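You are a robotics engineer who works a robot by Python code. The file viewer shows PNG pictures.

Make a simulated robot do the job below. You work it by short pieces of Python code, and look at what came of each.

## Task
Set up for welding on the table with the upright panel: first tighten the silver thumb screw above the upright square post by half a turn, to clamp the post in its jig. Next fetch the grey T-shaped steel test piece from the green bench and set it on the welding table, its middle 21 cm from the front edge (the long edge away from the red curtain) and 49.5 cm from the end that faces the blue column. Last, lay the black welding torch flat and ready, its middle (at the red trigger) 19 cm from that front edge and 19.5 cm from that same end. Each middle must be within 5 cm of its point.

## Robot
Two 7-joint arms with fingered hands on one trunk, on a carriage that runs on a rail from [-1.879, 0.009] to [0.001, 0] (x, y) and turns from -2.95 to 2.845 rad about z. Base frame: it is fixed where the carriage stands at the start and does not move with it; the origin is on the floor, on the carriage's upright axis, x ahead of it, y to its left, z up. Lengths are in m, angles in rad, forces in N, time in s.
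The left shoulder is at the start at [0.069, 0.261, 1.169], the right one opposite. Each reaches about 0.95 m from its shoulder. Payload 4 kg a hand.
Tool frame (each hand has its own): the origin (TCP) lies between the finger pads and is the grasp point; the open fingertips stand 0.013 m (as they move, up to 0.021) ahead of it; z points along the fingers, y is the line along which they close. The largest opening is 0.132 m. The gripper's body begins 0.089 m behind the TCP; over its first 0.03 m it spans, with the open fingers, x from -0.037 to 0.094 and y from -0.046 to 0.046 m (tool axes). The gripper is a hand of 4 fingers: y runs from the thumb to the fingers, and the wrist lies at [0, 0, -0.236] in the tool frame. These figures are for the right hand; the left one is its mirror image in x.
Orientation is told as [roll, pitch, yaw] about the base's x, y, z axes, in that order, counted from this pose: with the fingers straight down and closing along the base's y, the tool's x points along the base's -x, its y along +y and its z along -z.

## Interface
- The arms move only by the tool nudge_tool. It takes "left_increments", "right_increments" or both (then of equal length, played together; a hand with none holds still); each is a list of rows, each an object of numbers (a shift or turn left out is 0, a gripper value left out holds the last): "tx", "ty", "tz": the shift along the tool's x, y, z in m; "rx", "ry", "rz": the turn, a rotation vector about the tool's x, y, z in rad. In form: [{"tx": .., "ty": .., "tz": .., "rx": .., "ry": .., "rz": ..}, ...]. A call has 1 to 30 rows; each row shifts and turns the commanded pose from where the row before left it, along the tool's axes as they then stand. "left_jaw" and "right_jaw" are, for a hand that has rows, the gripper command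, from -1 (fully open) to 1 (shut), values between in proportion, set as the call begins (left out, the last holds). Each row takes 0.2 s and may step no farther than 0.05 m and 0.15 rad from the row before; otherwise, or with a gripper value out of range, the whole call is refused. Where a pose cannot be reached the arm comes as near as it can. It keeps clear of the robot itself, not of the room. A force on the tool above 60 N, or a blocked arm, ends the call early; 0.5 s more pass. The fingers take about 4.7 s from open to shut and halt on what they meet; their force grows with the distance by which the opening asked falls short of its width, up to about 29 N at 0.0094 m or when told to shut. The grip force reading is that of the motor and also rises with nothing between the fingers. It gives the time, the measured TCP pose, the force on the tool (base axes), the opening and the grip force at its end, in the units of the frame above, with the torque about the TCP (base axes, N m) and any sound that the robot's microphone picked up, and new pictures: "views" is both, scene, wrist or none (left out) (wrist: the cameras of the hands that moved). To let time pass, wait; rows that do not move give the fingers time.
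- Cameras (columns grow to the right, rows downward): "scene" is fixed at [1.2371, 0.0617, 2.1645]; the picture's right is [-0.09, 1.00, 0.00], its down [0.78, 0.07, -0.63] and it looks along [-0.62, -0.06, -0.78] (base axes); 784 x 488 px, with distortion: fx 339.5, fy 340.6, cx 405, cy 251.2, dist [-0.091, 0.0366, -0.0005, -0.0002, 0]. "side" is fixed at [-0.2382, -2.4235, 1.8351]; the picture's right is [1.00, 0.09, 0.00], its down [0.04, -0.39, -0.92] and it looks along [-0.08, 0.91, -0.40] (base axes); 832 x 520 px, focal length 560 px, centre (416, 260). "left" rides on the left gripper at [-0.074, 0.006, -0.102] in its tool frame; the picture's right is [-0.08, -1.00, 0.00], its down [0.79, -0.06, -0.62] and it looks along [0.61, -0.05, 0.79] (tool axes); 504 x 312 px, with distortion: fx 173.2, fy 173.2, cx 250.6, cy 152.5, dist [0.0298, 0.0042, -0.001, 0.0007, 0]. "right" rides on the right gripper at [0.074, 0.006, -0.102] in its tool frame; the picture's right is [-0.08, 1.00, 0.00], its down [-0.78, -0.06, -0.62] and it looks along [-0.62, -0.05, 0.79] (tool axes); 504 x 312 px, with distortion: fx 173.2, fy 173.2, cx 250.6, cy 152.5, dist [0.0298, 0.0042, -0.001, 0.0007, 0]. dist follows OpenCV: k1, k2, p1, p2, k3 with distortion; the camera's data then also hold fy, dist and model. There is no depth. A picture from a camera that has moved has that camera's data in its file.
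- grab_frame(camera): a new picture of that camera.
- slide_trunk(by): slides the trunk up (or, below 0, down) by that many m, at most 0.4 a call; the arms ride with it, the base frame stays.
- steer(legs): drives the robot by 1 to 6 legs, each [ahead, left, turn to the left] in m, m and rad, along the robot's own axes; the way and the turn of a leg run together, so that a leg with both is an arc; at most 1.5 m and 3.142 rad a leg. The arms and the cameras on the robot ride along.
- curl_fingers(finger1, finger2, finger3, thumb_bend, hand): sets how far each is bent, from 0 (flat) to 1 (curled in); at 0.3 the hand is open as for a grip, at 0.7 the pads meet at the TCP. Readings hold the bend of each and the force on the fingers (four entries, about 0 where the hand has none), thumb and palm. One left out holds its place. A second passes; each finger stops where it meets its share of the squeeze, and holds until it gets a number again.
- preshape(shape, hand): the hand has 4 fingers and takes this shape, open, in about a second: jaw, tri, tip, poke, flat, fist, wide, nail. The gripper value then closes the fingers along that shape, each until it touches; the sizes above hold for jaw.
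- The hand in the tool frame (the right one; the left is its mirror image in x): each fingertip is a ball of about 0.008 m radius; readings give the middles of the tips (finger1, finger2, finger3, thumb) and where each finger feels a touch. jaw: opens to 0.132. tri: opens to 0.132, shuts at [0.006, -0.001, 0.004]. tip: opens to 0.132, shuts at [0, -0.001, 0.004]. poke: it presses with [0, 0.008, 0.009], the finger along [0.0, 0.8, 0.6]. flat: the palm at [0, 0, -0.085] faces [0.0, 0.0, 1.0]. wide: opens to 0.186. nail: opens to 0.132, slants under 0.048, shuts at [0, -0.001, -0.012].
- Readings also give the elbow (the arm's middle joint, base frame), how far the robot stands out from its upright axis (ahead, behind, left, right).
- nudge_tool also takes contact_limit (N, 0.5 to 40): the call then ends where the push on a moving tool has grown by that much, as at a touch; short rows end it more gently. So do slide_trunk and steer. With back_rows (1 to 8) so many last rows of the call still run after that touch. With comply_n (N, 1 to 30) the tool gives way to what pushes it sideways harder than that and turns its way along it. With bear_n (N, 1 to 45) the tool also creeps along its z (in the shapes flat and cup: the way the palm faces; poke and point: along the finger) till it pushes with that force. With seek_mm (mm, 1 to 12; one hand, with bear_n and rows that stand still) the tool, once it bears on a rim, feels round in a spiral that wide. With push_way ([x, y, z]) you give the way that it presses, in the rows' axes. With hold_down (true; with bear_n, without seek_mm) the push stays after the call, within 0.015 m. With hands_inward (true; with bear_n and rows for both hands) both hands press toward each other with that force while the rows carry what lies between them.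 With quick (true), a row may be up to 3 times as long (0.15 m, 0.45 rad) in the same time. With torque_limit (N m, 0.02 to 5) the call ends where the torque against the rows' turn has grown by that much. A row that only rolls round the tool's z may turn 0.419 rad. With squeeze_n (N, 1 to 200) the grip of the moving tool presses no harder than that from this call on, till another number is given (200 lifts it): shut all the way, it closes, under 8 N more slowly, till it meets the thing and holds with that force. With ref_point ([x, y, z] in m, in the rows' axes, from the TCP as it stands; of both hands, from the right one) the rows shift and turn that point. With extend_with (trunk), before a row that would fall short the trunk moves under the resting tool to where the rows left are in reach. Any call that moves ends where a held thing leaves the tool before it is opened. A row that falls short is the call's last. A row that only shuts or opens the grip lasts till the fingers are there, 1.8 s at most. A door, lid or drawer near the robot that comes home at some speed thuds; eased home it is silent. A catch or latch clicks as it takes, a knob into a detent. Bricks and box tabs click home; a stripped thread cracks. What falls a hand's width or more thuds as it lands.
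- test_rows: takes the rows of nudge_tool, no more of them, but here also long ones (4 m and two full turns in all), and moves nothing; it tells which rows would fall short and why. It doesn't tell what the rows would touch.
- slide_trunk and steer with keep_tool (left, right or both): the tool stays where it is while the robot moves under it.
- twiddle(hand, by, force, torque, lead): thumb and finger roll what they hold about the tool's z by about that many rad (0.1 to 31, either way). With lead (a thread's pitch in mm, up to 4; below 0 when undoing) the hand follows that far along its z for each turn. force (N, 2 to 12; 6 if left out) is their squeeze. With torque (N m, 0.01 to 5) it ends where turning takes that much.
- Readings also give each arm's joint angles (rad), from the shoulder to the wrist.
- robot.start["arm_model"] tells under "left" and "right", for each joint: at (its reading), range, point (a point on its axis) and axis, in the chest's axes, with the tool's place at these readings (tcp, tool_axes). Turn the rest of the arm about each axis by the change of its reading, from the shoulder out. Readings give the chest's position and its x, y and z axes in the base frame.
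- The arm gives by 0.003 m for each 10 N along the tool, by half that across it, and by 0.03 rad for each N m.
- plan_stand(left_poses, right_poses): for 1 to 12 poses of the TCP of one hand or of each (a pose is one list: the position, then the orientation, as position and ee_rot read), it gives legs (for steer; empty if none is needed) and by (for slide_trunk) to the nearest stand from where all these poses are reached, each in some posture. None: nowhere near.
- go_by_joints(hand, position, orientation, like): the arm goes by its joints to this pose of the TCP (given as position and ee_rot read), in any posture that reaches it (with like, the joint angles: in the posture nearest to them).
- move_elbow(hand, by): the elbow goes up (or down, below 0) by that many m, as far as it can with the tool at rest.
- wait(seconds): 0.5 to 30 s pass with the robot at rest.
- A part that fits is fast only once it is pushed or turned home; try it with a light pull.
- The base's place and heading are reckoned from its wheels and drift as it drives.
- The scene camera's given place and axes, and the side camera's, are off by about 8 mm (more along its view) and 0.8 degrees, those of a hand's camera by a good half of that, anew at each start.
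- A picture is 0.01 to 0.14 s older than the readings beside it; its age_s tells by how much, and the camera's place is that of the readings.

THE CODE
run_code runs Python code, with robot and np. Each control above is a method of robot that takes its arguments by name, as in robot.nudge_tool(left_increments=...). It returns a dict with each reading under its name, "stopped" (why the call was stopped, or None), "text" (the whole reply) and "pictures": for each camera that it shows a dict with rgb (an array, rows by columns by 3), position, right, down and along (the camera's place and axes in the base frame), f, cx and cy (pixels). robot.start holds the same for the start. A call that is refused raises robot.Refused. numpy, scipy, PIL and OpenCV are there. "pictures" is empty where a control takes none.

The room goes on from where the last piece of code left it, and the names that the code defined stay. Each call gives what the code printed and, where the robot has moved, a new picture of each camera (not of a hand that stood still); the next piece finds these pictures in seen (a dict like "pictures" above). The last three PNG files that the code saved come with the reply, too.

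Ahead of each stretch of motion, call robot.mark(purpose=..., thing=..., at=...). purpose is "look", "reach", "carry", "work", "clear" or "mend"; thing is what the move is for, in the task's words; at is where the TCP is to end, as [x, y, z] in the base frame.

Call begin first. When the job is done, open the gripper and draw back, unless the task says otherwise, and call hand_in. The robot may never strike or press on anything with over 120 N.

Request:
begin()

```text
The code runs in /workdir/runs/start0.
time: 0.0
left_position: [0.4845, 0.2775, 1.3295]
left_ee_rot: [0.001, 0.002, 0.0]
left_force: [0.0, 0.6, 1.0]
left_wrist_torque: [-0.01, 0.0, -0.01]
left_finger_gap: 0.1321
left_grasp_force: 0.0
left_shape: jaw
left_bend: [0.3, 0.3, 0.3, 0.3]
left_finger forces: [0.0, 0.1, 0.0, 0.0, 0.0, 0.1]
left_fingertips: [[-0.0229, 0.0736, 0.0052], [-0.0004, 0.0745, 0.005], [0.0231, 0.0747, 0.0046], [0.0001, -0.0757, 0.0035]]
left_joint angles: [-0.417, 2.56, 0.768, 1.286, -0.731, 1.843, -1.138]
left_elbow: [0.223, 0.4491, 1.451]
right_position: [0.4681, -0.1185, 1.3347]
right_ee_rot: [0.0, 0.0, -0.003]
right_force: [0.6, 0.2, 0.1]
right_wrist_torque: [0.02, -0.01, 0.02]
right_finger_gap: 0.1317
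right_grasp_force: 0.1
right_shape: jaw
right_bend: [0.3, 0.3, 0.3, 0.3]
right_finger forces: [0.1, 0.0, 0.0, 0.0, 0.1, 0.0]
right_fingertips: [[0.0225, 0.0747, 0.0052], [-0.0003, 0.0741, 0.0049], [-0.0227, 0.0741, 0.005], [0.0002, -0.0746, 0.0038]]
right_joint angles: [2.339, 0.396, -1.648, 1.21, -0.953, 2.011, 2.499]
right_elbow: [0.3266, -0.374, 1.4156]
trunk travel left (down, up): [-0.646, 0.294]
robot x, y, heading: [-0.0014, 0.0025, -0.002]
stands out: [0.587, 2.088, 0.531, 0.45]
chest position: [-0.0009, -0.0002, 1.1688]
chest axes: [[1.0, 0.0, 0.0], [0.0, 1.0, 0.0], [0.0, 0.0, 1.0]]
at 0 s; pictures: scene, right, left, side
```

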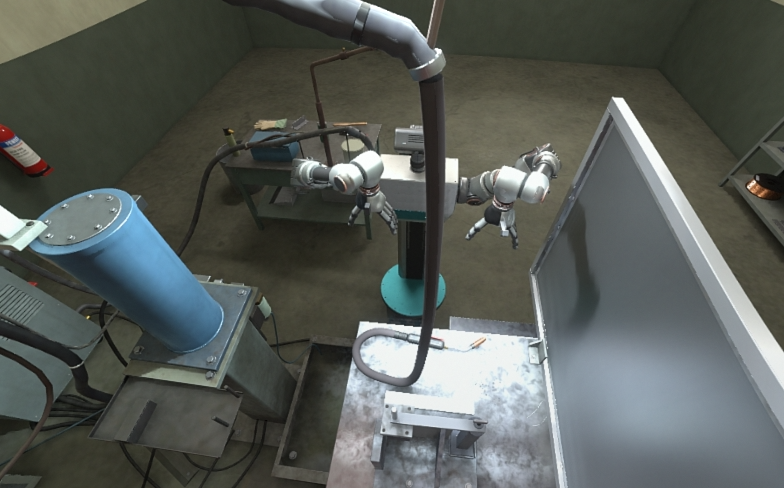

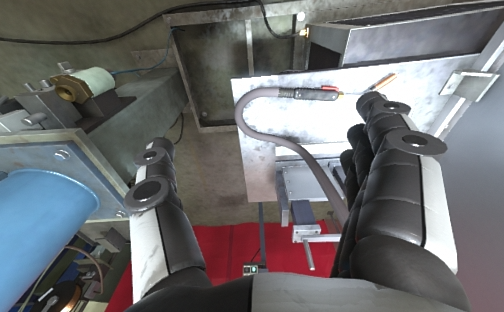

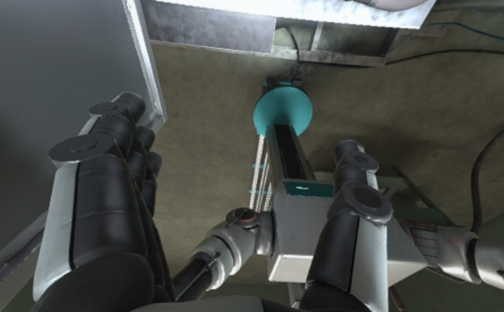

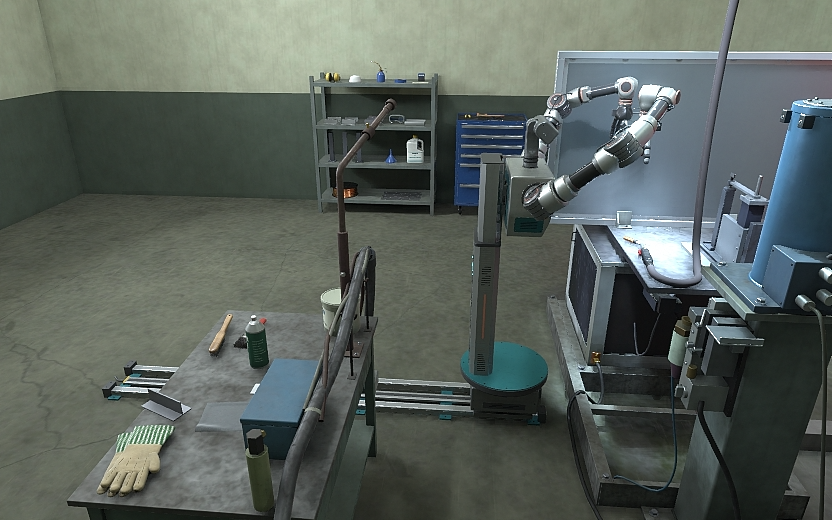

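```python
from PIL import Image
import cv2, json
print(robot.start.keys())
print(robot.start['text'])
print(json.dumps(robot.start['arm_model'],default=lambda o: np.array(o).tolist()))
P0=robot.start['pictures']
for k,v in P0.items():
    print(k,{a:(b if a!='rgb' else b.shape) for a,b in v.items()})
    Image.fromarray(v['rgb']).save(f'start_{k}.png')
def crop(p,box,s=4,name='c.png'):
    im=Image.fromarray(p['rgb']).crop(box)
    im=im.resize((im.width*s,im.height*s),Image.BICUBIC)
    im.save(name)
crop(P0['scene'],(320,300,580,488),4,'c1.png')
crop(P0['side'],(560,150,820,340),4,'c2.png')
crop(P0['right'],(220,50,460,290),4,'c3.png')
```

```text
dict_keys(['stopped', 'text', 'time', 'left_position', 'left_ee_rot', 'left_force', 'left_wrist_torque', 'left_finger_gap', 'left_grasp_force', 'left_shape', 'left_bend', 'left_finger forces', 'left_fingertips', 'left_joint angles', 'left_elbow', 'right_position', 'right_ee_rot', 'right_force', 'right_wrist_torque', 'right_finger_gap', 'right_grasp_force', 'right_shape', 'right_bend', 'right_finger forces', 'right_fingertips', 'right_joint angles', 'right_elbow', 'trunk travel left (down, up)', 'robot x, y, heading', 'stands out', 'chest position', 'chest axes', 'pictures', 'arm_model'])
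time: 0.0
left_position: [0.4845, 0.2775, 1.3295]
left_ee_rot: [0.001, 0.002, 0.0]
left_force: [0.0, 0.6, 1.0]
left_wrist_torque: [-0.01, 0.0, -0.01]
left_finger_gap: 0.1321
left_grasp_force: 0.0
left_shape: jaw
left_bend: [0.3, 0.3, 0.3, 0.3]
left_finger forces: [0.0, 0.1, 0.0, 0.0, 0.0, 0.1]
left_fingertips: [[-0.0229, 0.0736, 0.0052], [-0.0004, 0.0745, 0.005], [0.0231, 0.0747, 0.0046], [0.0001, -0.0757, 0.0035]]
left_joint angles: [-0.417, 2.56, 0.768, 1.286, -0.731, 1.843, -1.138]
left_elbow: [0.223, 0.4491, 1.451]
right_position: [0.4681, -0.1185, 1.3347]
right_ee_rot: [0.0, 0.0, -0.003]
right_force: [0.6, 0.2, 0.1]
right_wrist_torque: [0.02, -0.01, 0.02]
right_finger_gap: 0.1317
right_grasp_force: 0.1
right_shape: jaw
right_bend: [0.3, 0.3, 0.3, 0.3]
right_finger forces: [0.1, 0.0, 0.0, 0.0, 0.1, 0.0]
right_fingertips: [[0.0225, 0.0747, 0.0052], [-0.0003, 0.0741, 0.0049], [-0.0227, 0.0741, 0.005], [0.0002, -0.0746, 0.0038]]
right_joint angles: [2.339, 0.396, -1.648, 1.21, -0.953, 2.011, 2.499]
right_elbow: [0.3266, -0.374, 1.4156]
trunk travel left (down, up): [-0.646, 0.294]
robot x, y, heading: [-0.0014, 0.0025, -0.002]
stands out: [0.587, 2.088, 0.531, 0.45]
chest position: [-0.0009, -0.0002, 1.1688]
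chest axes: [[1.0, 0.0, 0.0], [0.0, 1.0, 0.0], [0.0, 0.0, 1.0]]
{"left": {"at": [-0.41696, 2.56005, 0.76847, 1.28666, -0.73112, 1.84324, -1.13795], "range": [[-1.15192, 2.96706], [-0.40143, 2.56563], [-2.56563, 2.56563], [0.03491, 2.51327], [-2.86234, 2.86234], [-2.00713, 2.00713], [-3.00197, 3.00197]], "point": [[0.07, 0.1879, 0.0], [0.07, 0.261, 0.0], [0.1078, 0.3224, 0.0854], [0.2215, 0.4475, 0.2865], [0.317, 0.4265, 0.3375], [0.4863, 0.277, 0.398], [0.4864, 0.277, 0.343]], "axis": [[0.0, -1.0, 0.0], [0.9143, 0.0, -0.405], [-0.3384, -0.5493, -0.764], [0.4755, 0.6008, -0.6426], [-0.8743, 0.4035, -0.2698], [0.4189, 0.908, 0.0004], [-0.0008, -0.0001, 1.0]], "slides": [false, false, false, false, false, false, false], "tcp": [0.4865, 0.277, 0.1617], "tool_axes": [[-1.0, -0.0007, -0.0008], [-0.0007, 1.0, 0.0001], [0.0008, 0.0001, -1.0]]}, "right": {"at": [2.33926, 0.39602, -1.64672, 1.20969, -0.95243, 2.00992, 2.50018], "range": [[-1.15192, 2.96706], [-0.40143, 2.56563], [-2.56563, 2.56563], [0.03491, 2.51327], [-2.86234, 2.86234], [-2.00713, 2.00713], [-3.00197, 3.00197]], "point": [[0.07, -0.188, 0.0], [0.07, -0.2611, 0.0], [0.1442, -0.3042, 0.0717], [0.3275, -0.3759, 0.2456], [0.4006, -0.3208, 0.307], [0.4706, -0.1193, 0.4027], [0.4707, -0.1193, 0.3477]], "axis": [[0.0, -1.0, 0.0], [0.6951, 0.0, -0.7189], [0.6633, -0.3857, 0.6413], [-0.672, 0.07, 0.7372], [0.5424, 0.7243, 0.4256], [-0.8004, 0.5994, -0.0001], [0.0004, 0.0003, -1.0]], "slides": [false, false, false, false, false, false, false], "tcp": [0.4707, -0.1192, 0.1663], "tool_axes": [[-1.0, 0.0013, -0.0004], [0.0013, 1.0, 0.0003], [0.0004, 0.0003, -1.0]]}}
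scene {'position': array([1.2371, 0.0617, 2.1645]), 'right': array([-0.0901,  0.9959,  0.    ]), 'down': array([ 0.7772,  0.0703, -0.6253]), 'along': array([-0.6228, -0.0563, -0.7804]), 'f': 339.5, 'cx': 405.0, 'cy': 251.2, 'fy': 340.6, 'dist': array([-0.091 ,  0.0366, -0.0005, -0.0002,  0.    ]), 'model': 'radial', 'age_s': 0.08, 'rgb': (488, 784, 3)}
right {'position': array([ 0.3959, -0.1146,  1.4371]), 'right': array([7.880e-02, 9.969e-01, 9.000e-04]), 'down': array([ 0.7859, -0.0627,  0.6152]), 'along': array([ 0.6134, -0.0478, -0.7884]), 'f': 173.2, 'cx': 250.6, 'cy': 152.5, 'fy': 173.2, 'dist': array([ 0.0298,  0.0042, -0.001 ,  0.0007,  0.    ]), 'model': 'radial', 'age_s': 0.04, 'rgb': (312, 504, 3)}
left {'position': array([0.5594, 0.2811, 1.4316]), 'right': array([ 7.870e-02, -9.969e-01,  9.000e-04]), 'down': array([-0.7845, -0.0613,  0.617 ]), 'along': array([-0.6151, -0.0493, -0.7869]), 'f': 173.2, 'cx': 250.6, 'cy': 152.5, 'fy': 173.2, 'dist': array([ 0.0298,  0.0042, -0.001 ,  0.0007,  0.    ]), 'model': 'radial', 'age_s': 0.023, 'rgb': (312, 504, 3)}
side {'position': array([-0.2382, -2.4235,  1.8351]), 'right': array([0.9958, 0.0912, 0.    ]), 'down': array([ 0.0361, -0.3944, -0.9182]), 'along': array([-0.0838,  0.9144, -0.396 ]), 'f': 559.9, 'cx': 416.0, 'cy': 260.0, 'age_s': 0.072, 'rgb': (520, 832, 3)}
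at 0 s; pictures: c1.png, c2.png, c3.png
```

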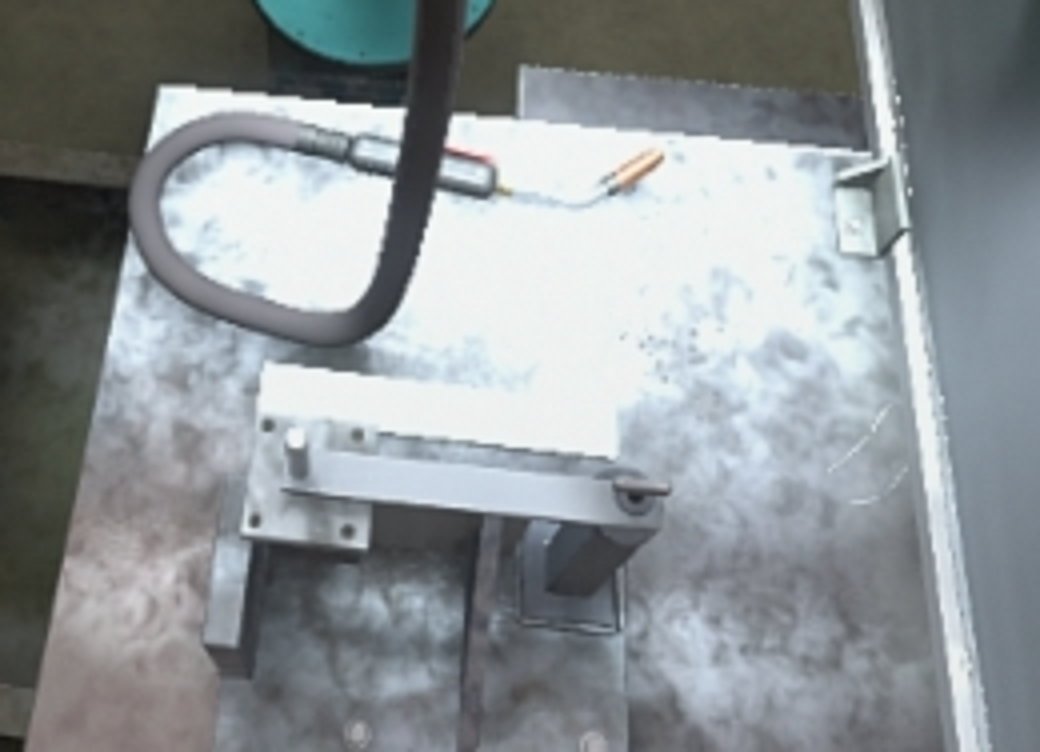

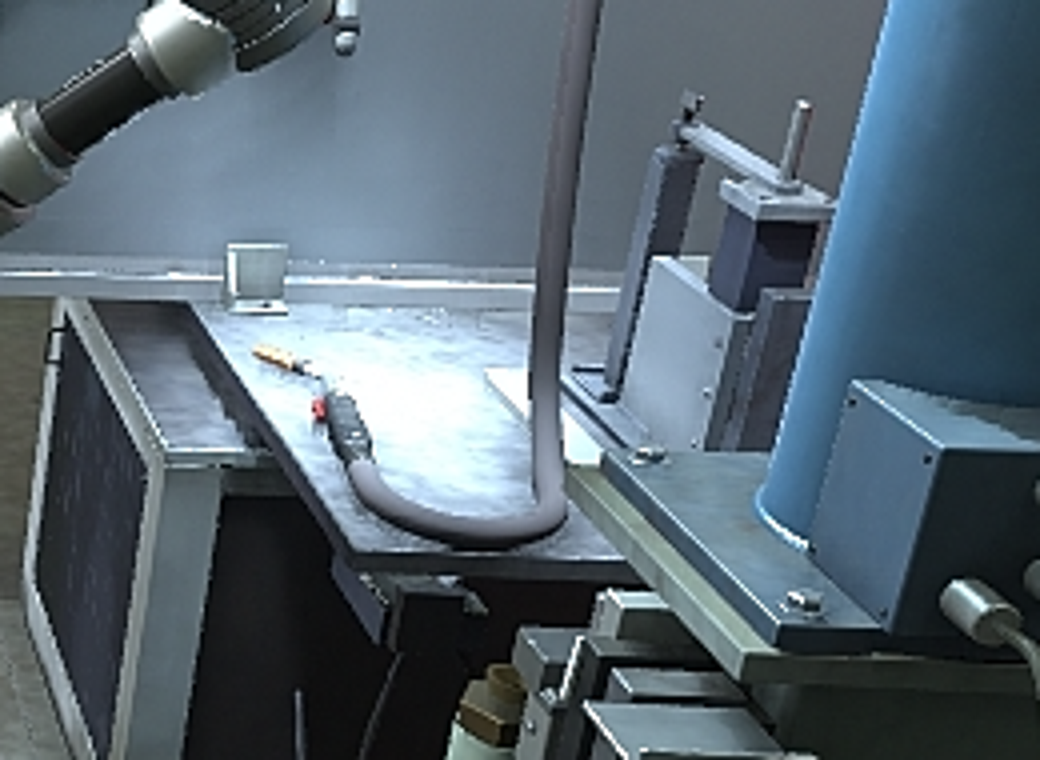

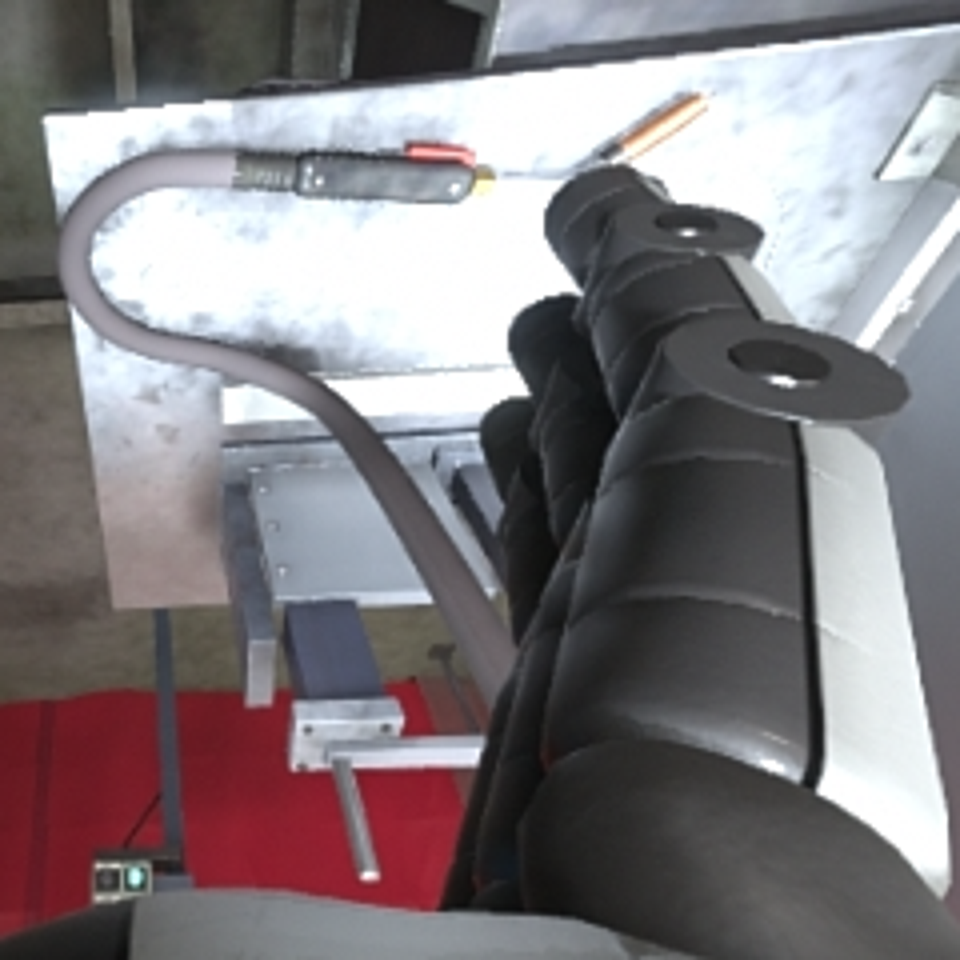

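```python
from scipy.spatial.transform import Rotation as Rot
from scipy.optimize import least_squares
np.set_printoptions(precision=4,suppress=True,linewidth=160)
def Kd(p):
    K=np.array([[p['f'],0,p['cx']],[0,p.get('fy',p['f']),p['cy']],[0,0,1.]])
    return K,np.array(p.get('dist',np.zeros(5)),float)
def Rc(p): return np.array([p['right'],p['down'],p['along']],float)
def ray(p,uv):
    K,d=Kd(p)
    n=cv2.undistortPointsIter(np.array([[uv]],float),K,d,None,None,(3,100,1e-9))[0,0]
    v=Rc(p).T@np.array([n[0],n[1],1.]); return np.array(p['position'],float),v/np.linalg.norm(v)
def proj(p,X):
    K,d=Kd(p); X=np.atleast_2d(np.array(X,float))
    c=(X-p['position'])@Rc(p).T
    return cv2.projectPoints(c,np.zeros(3),np.zeros(3),K,d)[0][:,0,:].squeeze()
def onz(p,uv,z):
    o,v=ray(p,uv); return o+v*(z-o[2])/v[2]
def tri(*obs):
    A=np.zeros((3,3));b=np.zeros(3)
    for p,uv in obs:
        o,v=ray(p,uv);M=np.eye(3)-np.outer(v,v);A+=M;b+=M@o
    X=np.linalg.solve(A,b)
    return X,[np.round(proj(p,X)-uv,1) for p,uv in obs]
def avg(cam,n=8):
    ims=[]
    for i in range(n):
        p=robot.grab_frame(camera=cam)['pictures'][cam]; ims.append(p['rgb'].astype(float))
    p=dict(p); p['rgb']=np.clip(np.mean(ims,0),0,255).astype(np.uint8); return p
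from PIL import ImageDraw
def crop(p,box,s=4,name='c.png',grid=10,pts=None,gamma=1):
    rgb=p['rgb']
    if gamma!=1: rgb=(255*(rgb/255.)**gamma).astype(np.uint8)
    im=Image.fromarray(rgb).crop(box)
    im=im.resize((im.width*s,im.height*s),Image.BICUBIC)
    d=ImageDraw.Draw(im)
    if grid:
        for u in range(-(-box[0]//grid)*grid,box[2],grid):
            x=(u-box[0]+.5)*s; d.line([x,0,x,8],fill='yellow'); d.text((x+2,8),str(u),fill='yellow')
        for v in range(-(-box[1]//grid)*grid,box[3],grid):
            y=(v-box[1]+.5)*s; d.line([0,y,8,y],fill='yellow'); d.text((10,y-5),str(v),fill='yellow')
    if pts is not None:
        for u,v in np.atleast_2d(pts):
            x=(u-box[0]+.5)*s;y=(v-box[1]+.5)*s; d.ellipse([x-3,y-3,x+3,y+3],outline='red')
    im.save(name)
def c2p(box,s,x,y): return (box[0]+x/s-.5, box[1]+y/s-.5)
A={c:avg(c) for c in ['scene','side','left','right']}
crop(A['scene'],(440,400,510,470),12,'c1.png')
crop(A['side'],(700,160,780,230),12,'c2.png')
crop(A['side'],(60,290,400,520),3,'c3.png',grid=20)
```

```text
at 0 s; pictures: c1.png, c2.png, c3.png
```

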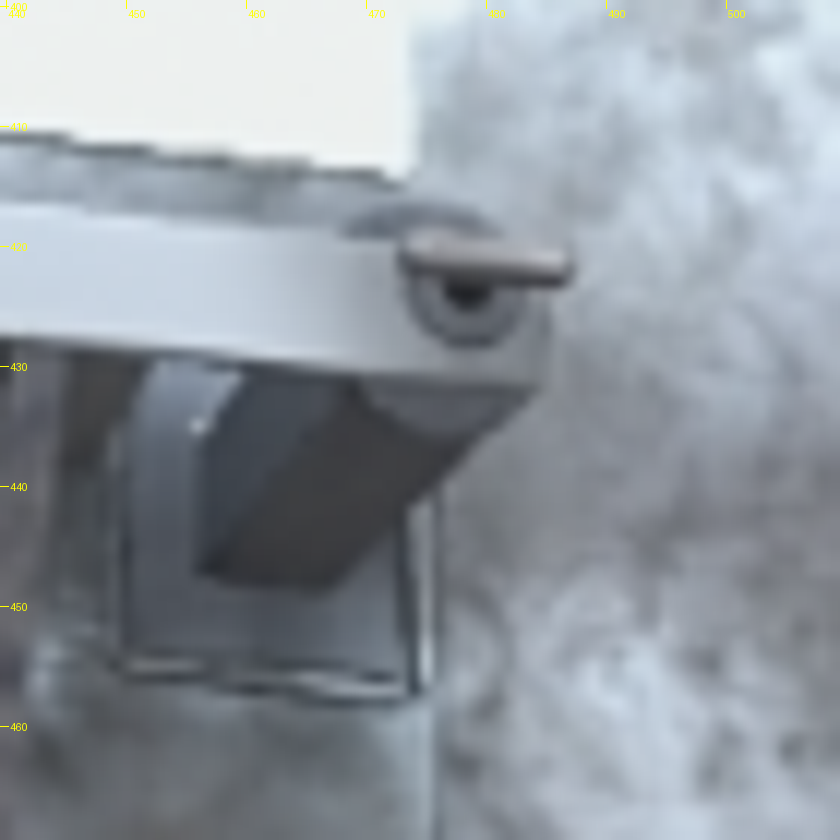

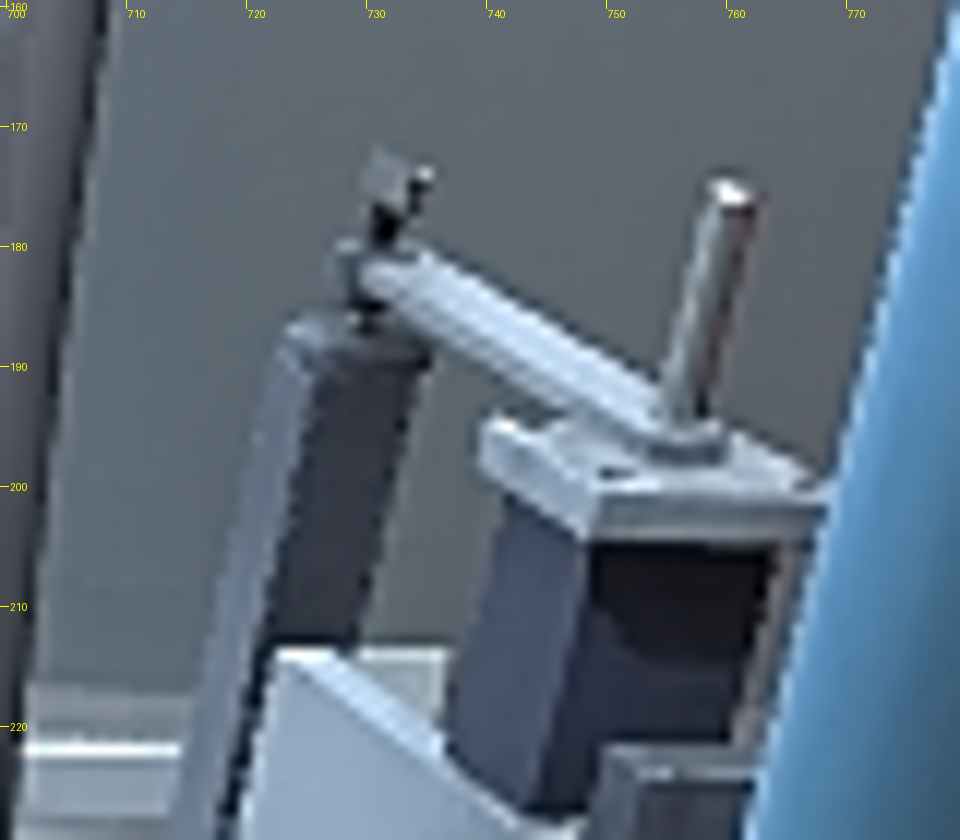

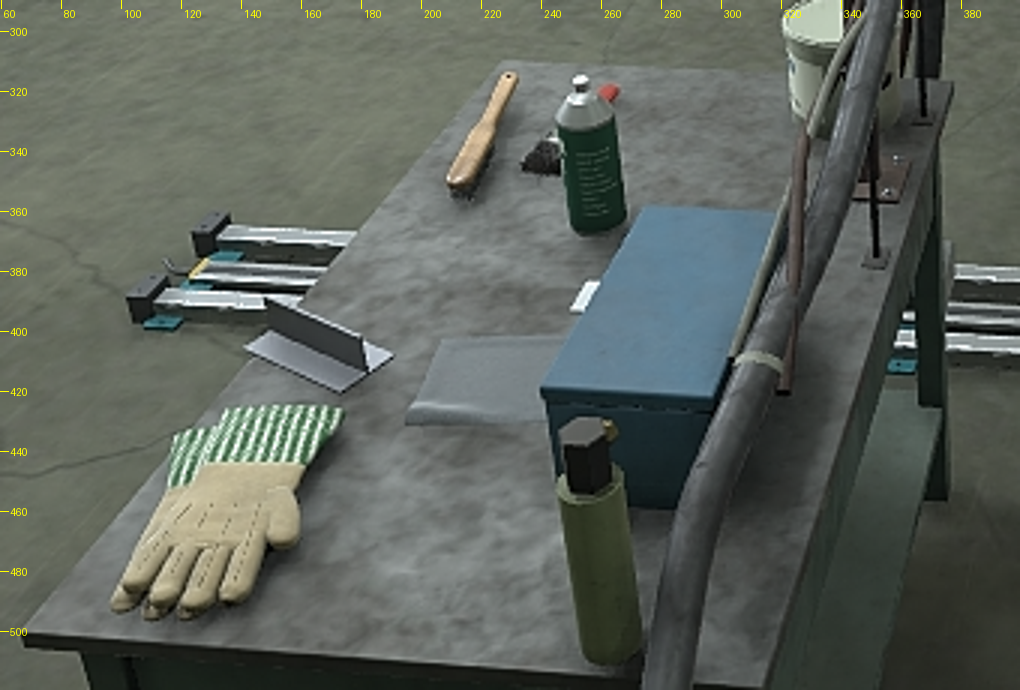

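```python
crop(A['scene'],(210,40,400,240),5,'c1.png',gamma=0.6)
crop(A['scene'],(330,310,560,440),5,'c2.png',gamma=1.6)
crop(A['side'],(590,200,730,310),8,'c3.png')
```

```text
at 0 s; pictures: c1.png, c2.png, c3.png
```

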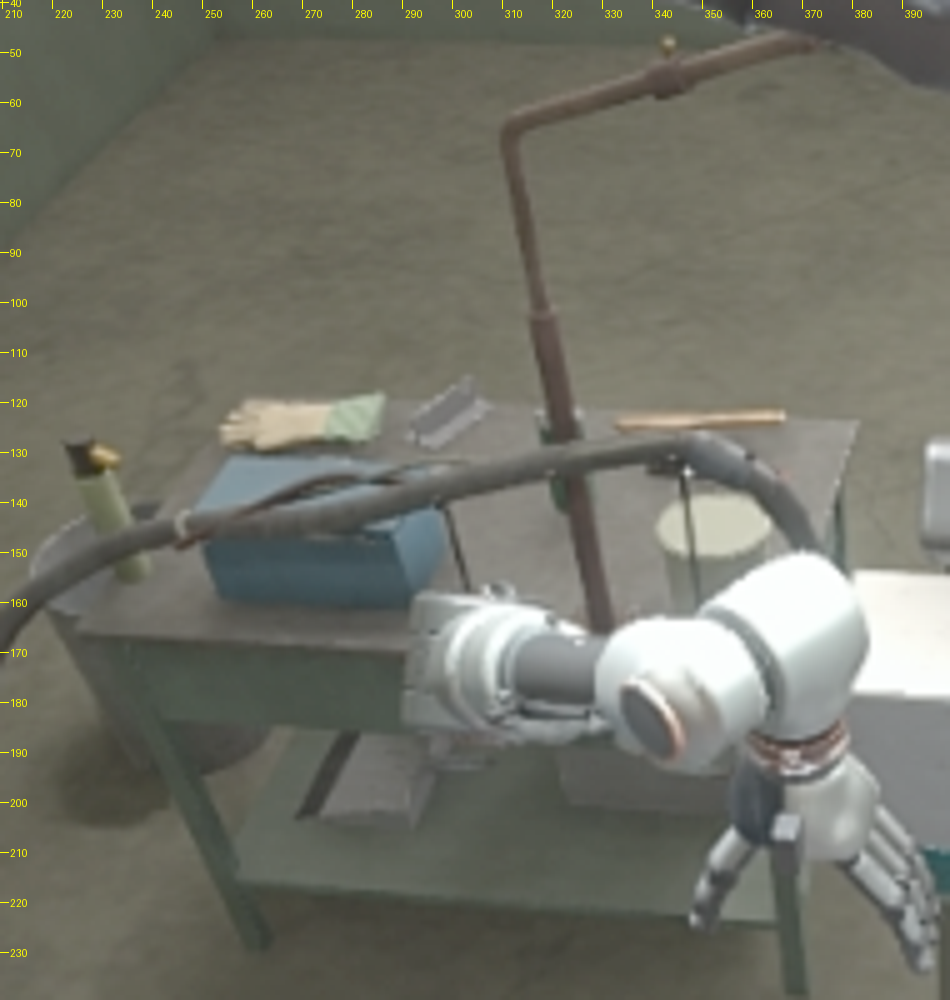

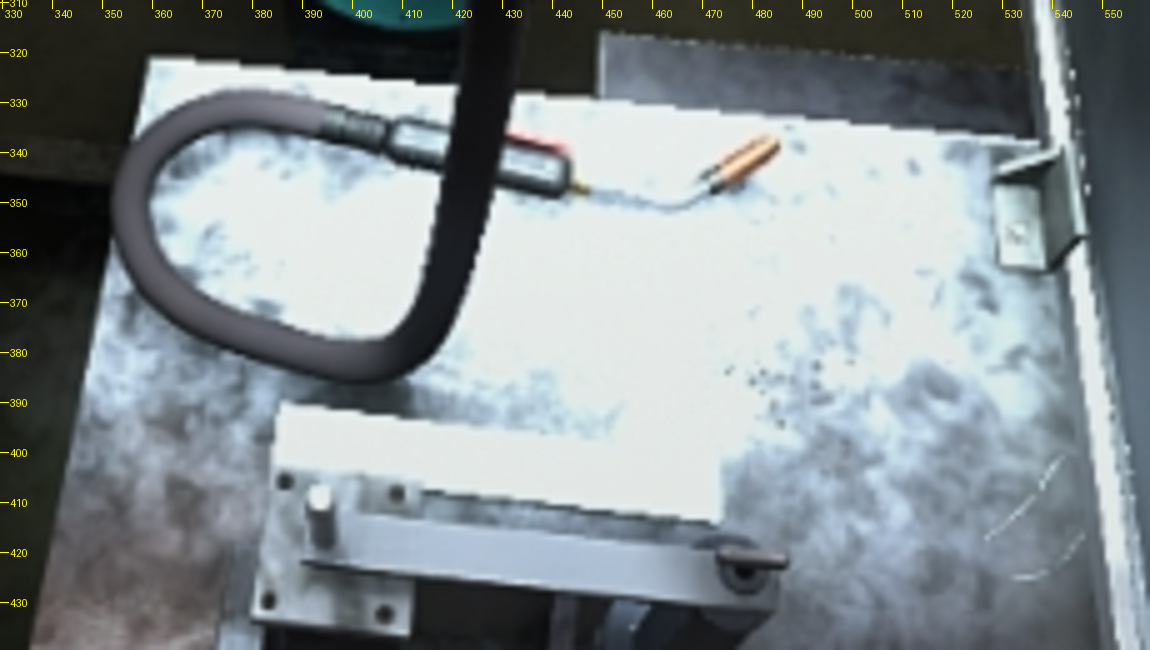

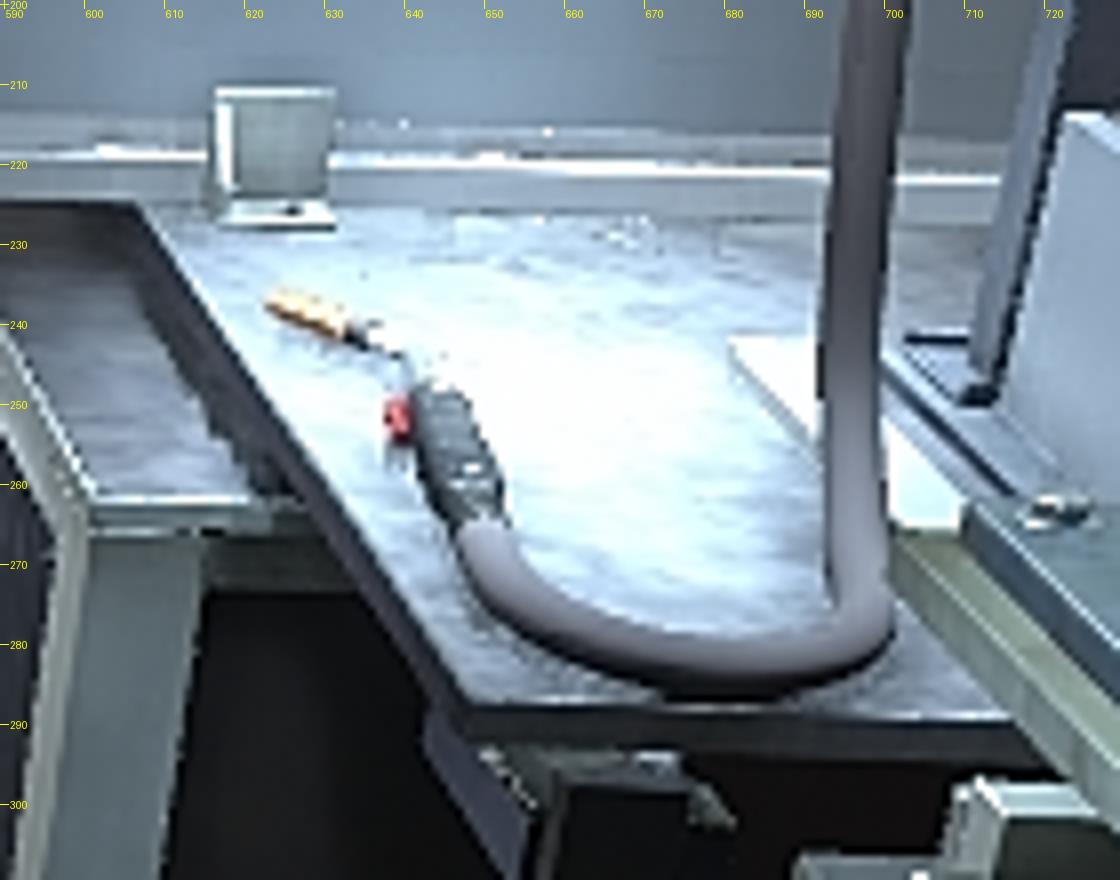

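```python
S,D,R_,L_=A['scene'],A['side'],A['right'],A['left']
rb=(220,50,460,290)
pts={
 'corner':[(S,(359.2,320.8)),(D,(648.2,287.2)),(R_,c2p(rb,4,44,116))],
 'nozzle':[(S,(484.5,338)),(D,(623,236.7)),(R_,c2p(rb,4,708,100))],
 'pin top':[(S,(393.5,408.8)),(D,(760.3,175.5)),(R_,c2p(rb,4,371,877))],
 'wing':[(S,(480,421)),(D,(732.3,173))],
 'far corner':[(S,(537,337.5)),(D,(606.5,225))],
 'brass':[(S,(445.5,347)),(R_,c2p(rb,4,485,180))],
 'bench c1':[(S,(381,124)),(D,(226,310))],
 'pipe knee':[(S,(311.5,65.5)),(D,(340,170))],
 'bottle top':[(S,(225.5,128.5)),(D,(255,432))],
 'T top far':[(S,(303.3,115)),(D,(147.5,388.5))],
 'T top near':[(S,(291.5,124.5)),(D,(180,401.5))],
 'brush end':[(S,(366.5,122.5)),(D,(230.5,314))],
}
for k,o in pts.items(): print(k,*tri(*o))
def Rtool(e): return Rot.from_euler('xyz',e).as_matrix()@np.diag([-1,1,-1.])
st=robot.start
def tips(st,h): return np.array(st[h+'_position'])+np.array(st[h+'_fingertips'])@Rtool(st[h+'_ee_rot']).T
T=np.vstack([tips(st,'left'),tips(st,'right')])
crop(S,(330,190,540,260),6,'c1.png',pts=proj(S,T))
crop(D,(590,70,700,180),9,'c2.png',pts=proj(D,T))
crop(R_,(100,60,460,220),3,'c3.png',pts=proj(R_,T[4:]),grid=20)
```

```text
corner [ 0.556  -0.2019  0.7883] [array([0.9, 0.4]), array([ 1.6, -0.5]), array([-1.2, -2.1])]
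nozzle [0.5889 0.3545 0.8042] [array([ 1.6, -1.4]), array([2.4, 0.1]), array([-1.1, -2.3])]
pin top [1.0104 0.0185 1.2288] [array([ 2.9, -2.3]), array([ 2.3, -0.9]), array([-2. , -2.3])]
wing [1.0058 0.2527 1.171 ] [array([ 1.9, -3.6]), array([2.3, 0.9])]
far corner [0.5546 0.5917 0.7773] [array([ 0.8, -1.7]), array([1.2, 0.9])]
brass [0.6484 0.1862 0.8081] [array([ 1.5, -0.7]), array([-2.2,  0.8])]
bench c1 [-1.2562 -0.3607  0.6733] [array([-0. ,  0.1]), array([-0.1, -0.2])]
pipe knee [-0.6562 -0.6319  1.3761] [array([0. , 0.4]), array([-0.3, -0.6])]
bottle top [-0.7327 -1.3717  0.9092] [array([-0.1,  0.6]), array([-1.1, -1.4])]
T top far [-1.248  -1.0006  0.7312] [array([-0. ,  0.4]), array([-0.5, -0.7])]
T top near [-1.1087 -1.0565  0.729 ] [array([ 0., -0.]), array([0., 0.])]
brush end [-1.1887 -0.4664  0.7179] [array([-0.1,  0.5]), array([-0.5, -0.8])]
at 0 s; pictures: c1.png, c2.png, c3.png
```

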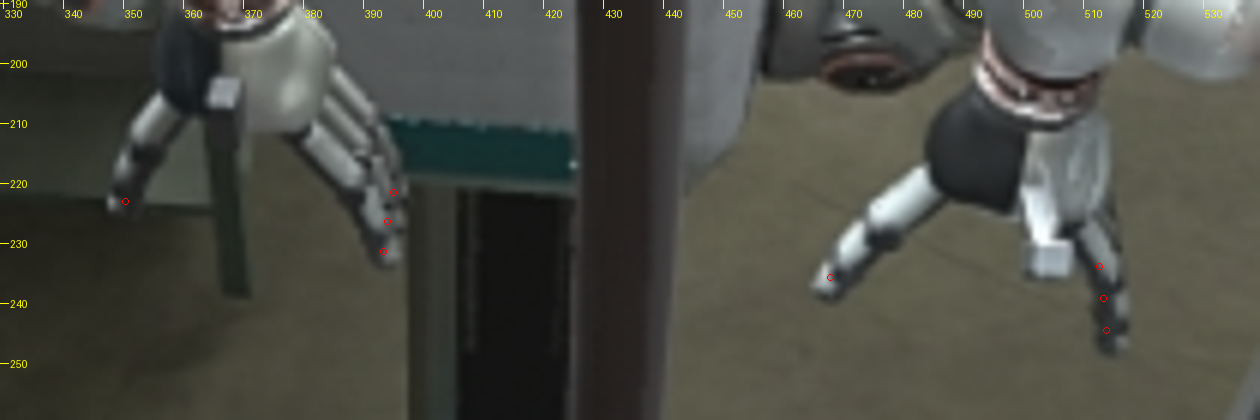

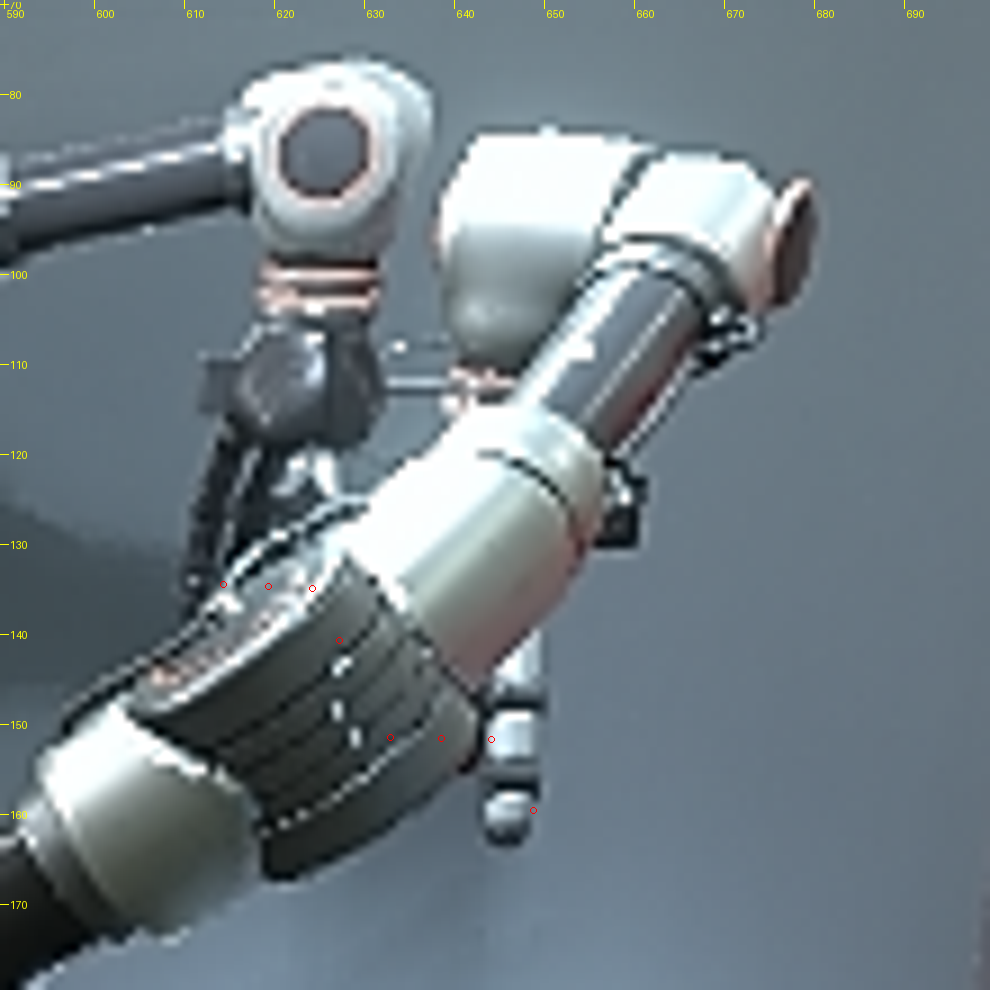

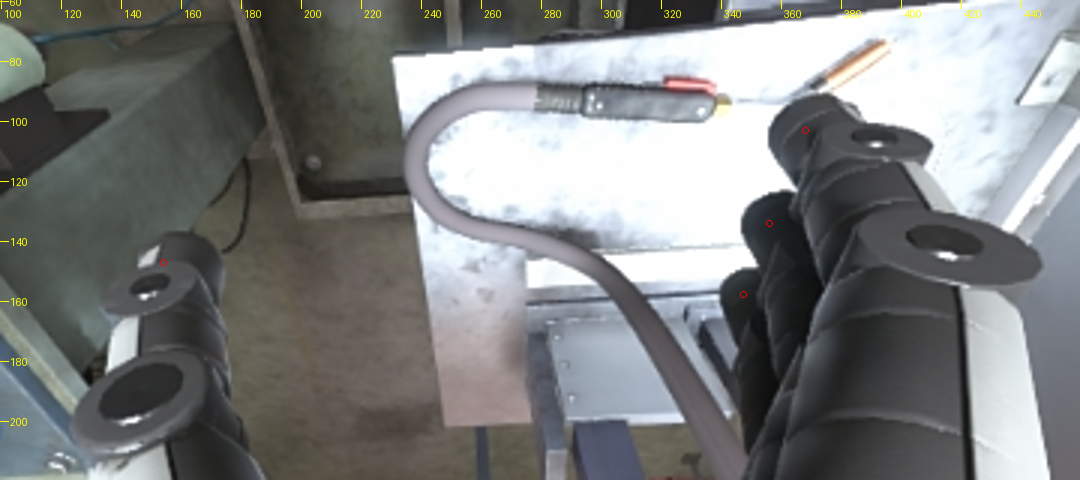

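```python
AM=robot.start['arm_model']
def fk(h,q):
    m=AM[h]; Rr=np.eye(3); t=np.zeros(3); P=[];AX=[]
    for i in range(7):
        p=np.array(m['point'][i]); a=np.array(m['axis'][i]); a=a/np.linalg.norm(a)
        P.append(Rr@p+t); AX.append(Rr@a)
        Ri=Rot.from_rotvec(a*(q[i]-m['at'][i])).as_matrix()
        t=Rr@(p-Ri@p)+t; Rr=Rr@Ri
    return Rr@np.array(m['tcp'])+t, Rr@np.array(m['tool_axes']).T, np.array(P), np.array(AX)
for e in [0.035,0.1,0.2,0.3,0.4,0.6,0.8]:
    q=np.array(AM['left']['at']); q[3]=e
    p,Rr,P,_=fk('left',q); print(e,np.linalg.norm(P[5]-P[1]))
def eul(Rm): return Rot.from_matrix(Rm@np.diag([-1,1,-1.])).as_euler('xyz')
for h in ['left','right']:
  for tilt in [0,0.15,0.25,0.35,0.5]:
    Rm=Rot.from_euler('z',0.24).as_matrix()@Rot.from_euler('y',-tilt).as_matrix()@np.diag([-1,1,-1.])
    try:
        r=robot.plan_stand(**{h+'_poses':[[1.0,0.25,1.165,*eul(Rm)]]})
        print(h,tilt,Rm[:,2],r['text'])
    except robot.Refused as e: print(h,tilt,e)
```

```text
0.035 0.7061598650560996
0.1 0.705933581188002
0.2 0.7041422035966215
0.3 0.7006058362567558
0.4 0.6953335469035179
0.6 0.6796397485568283
0.8 0.6572220711684889
left 0 [ 0.  0. -1.] legs: None
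by: None
left 0.15 [ 0.1452  0.0355 -0.9888] legs: None
by: None
left 0.25 [ 0.2403  0.0588 -0.9689] legs: None
by: None
left 0.35 [ 0.3331  0.0815 -0.9394] legs: [[0.0, 0.0, -1.047]]
by: 0.2
left 0.5 [ 0.4657  0.114  -0.8776] legs: [[0.0, 0.0, -1.047]]
by: 0.2
right 0 [ 0.  0. -1.] legs: None
by: None
right 0.15 [ 0.1452  0.0355 -0.9888] legs: None
by: None
right 0.25 [ 0.2403  0.0588 -0.9689] legs: None
by: None
right 0.35 [ 0.3331  0.0815 -0.9394] legs: [[0.0, 0.0, 1.571]]
by: 0.2
right 0.5 [ 0.4657  0.114  -0.8776] legs: [[0.0, 0.0, 1.571]]
by: 0.2
at 0 s; pictures: scene, side
```

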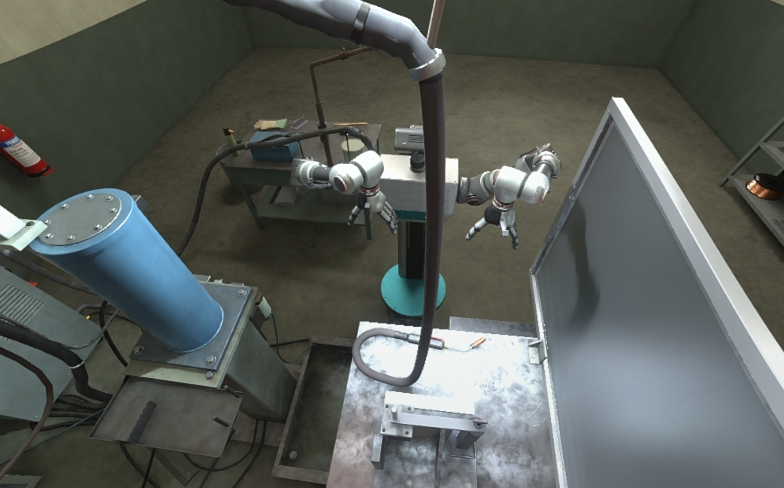

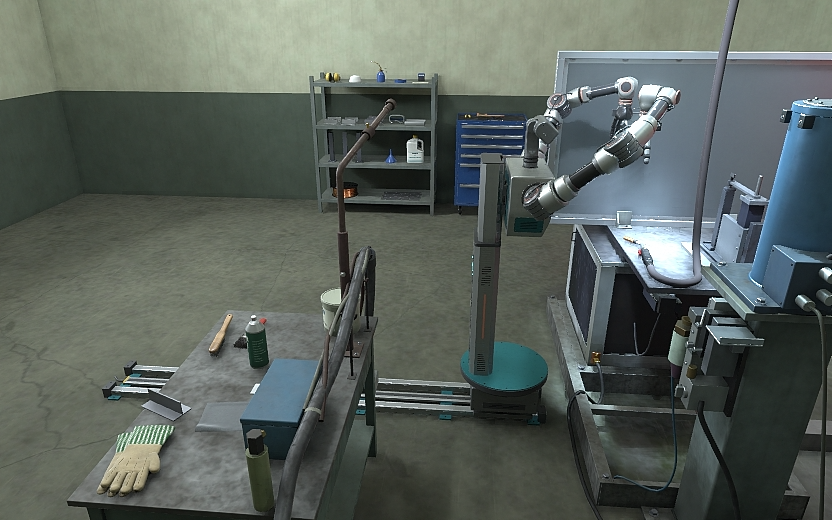

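```python
crop(L_,(100,0,460,240),3,'c1.png',grid=20)
crop(D,(320,80,580,440),3,'c2.png',grid=20)
crop(S,(330,0,640,340),3,'c3.png',grid=20,gamma=.7)
```

```text
at 0 s; pictures: c1.png, c2.png, c3.png
```

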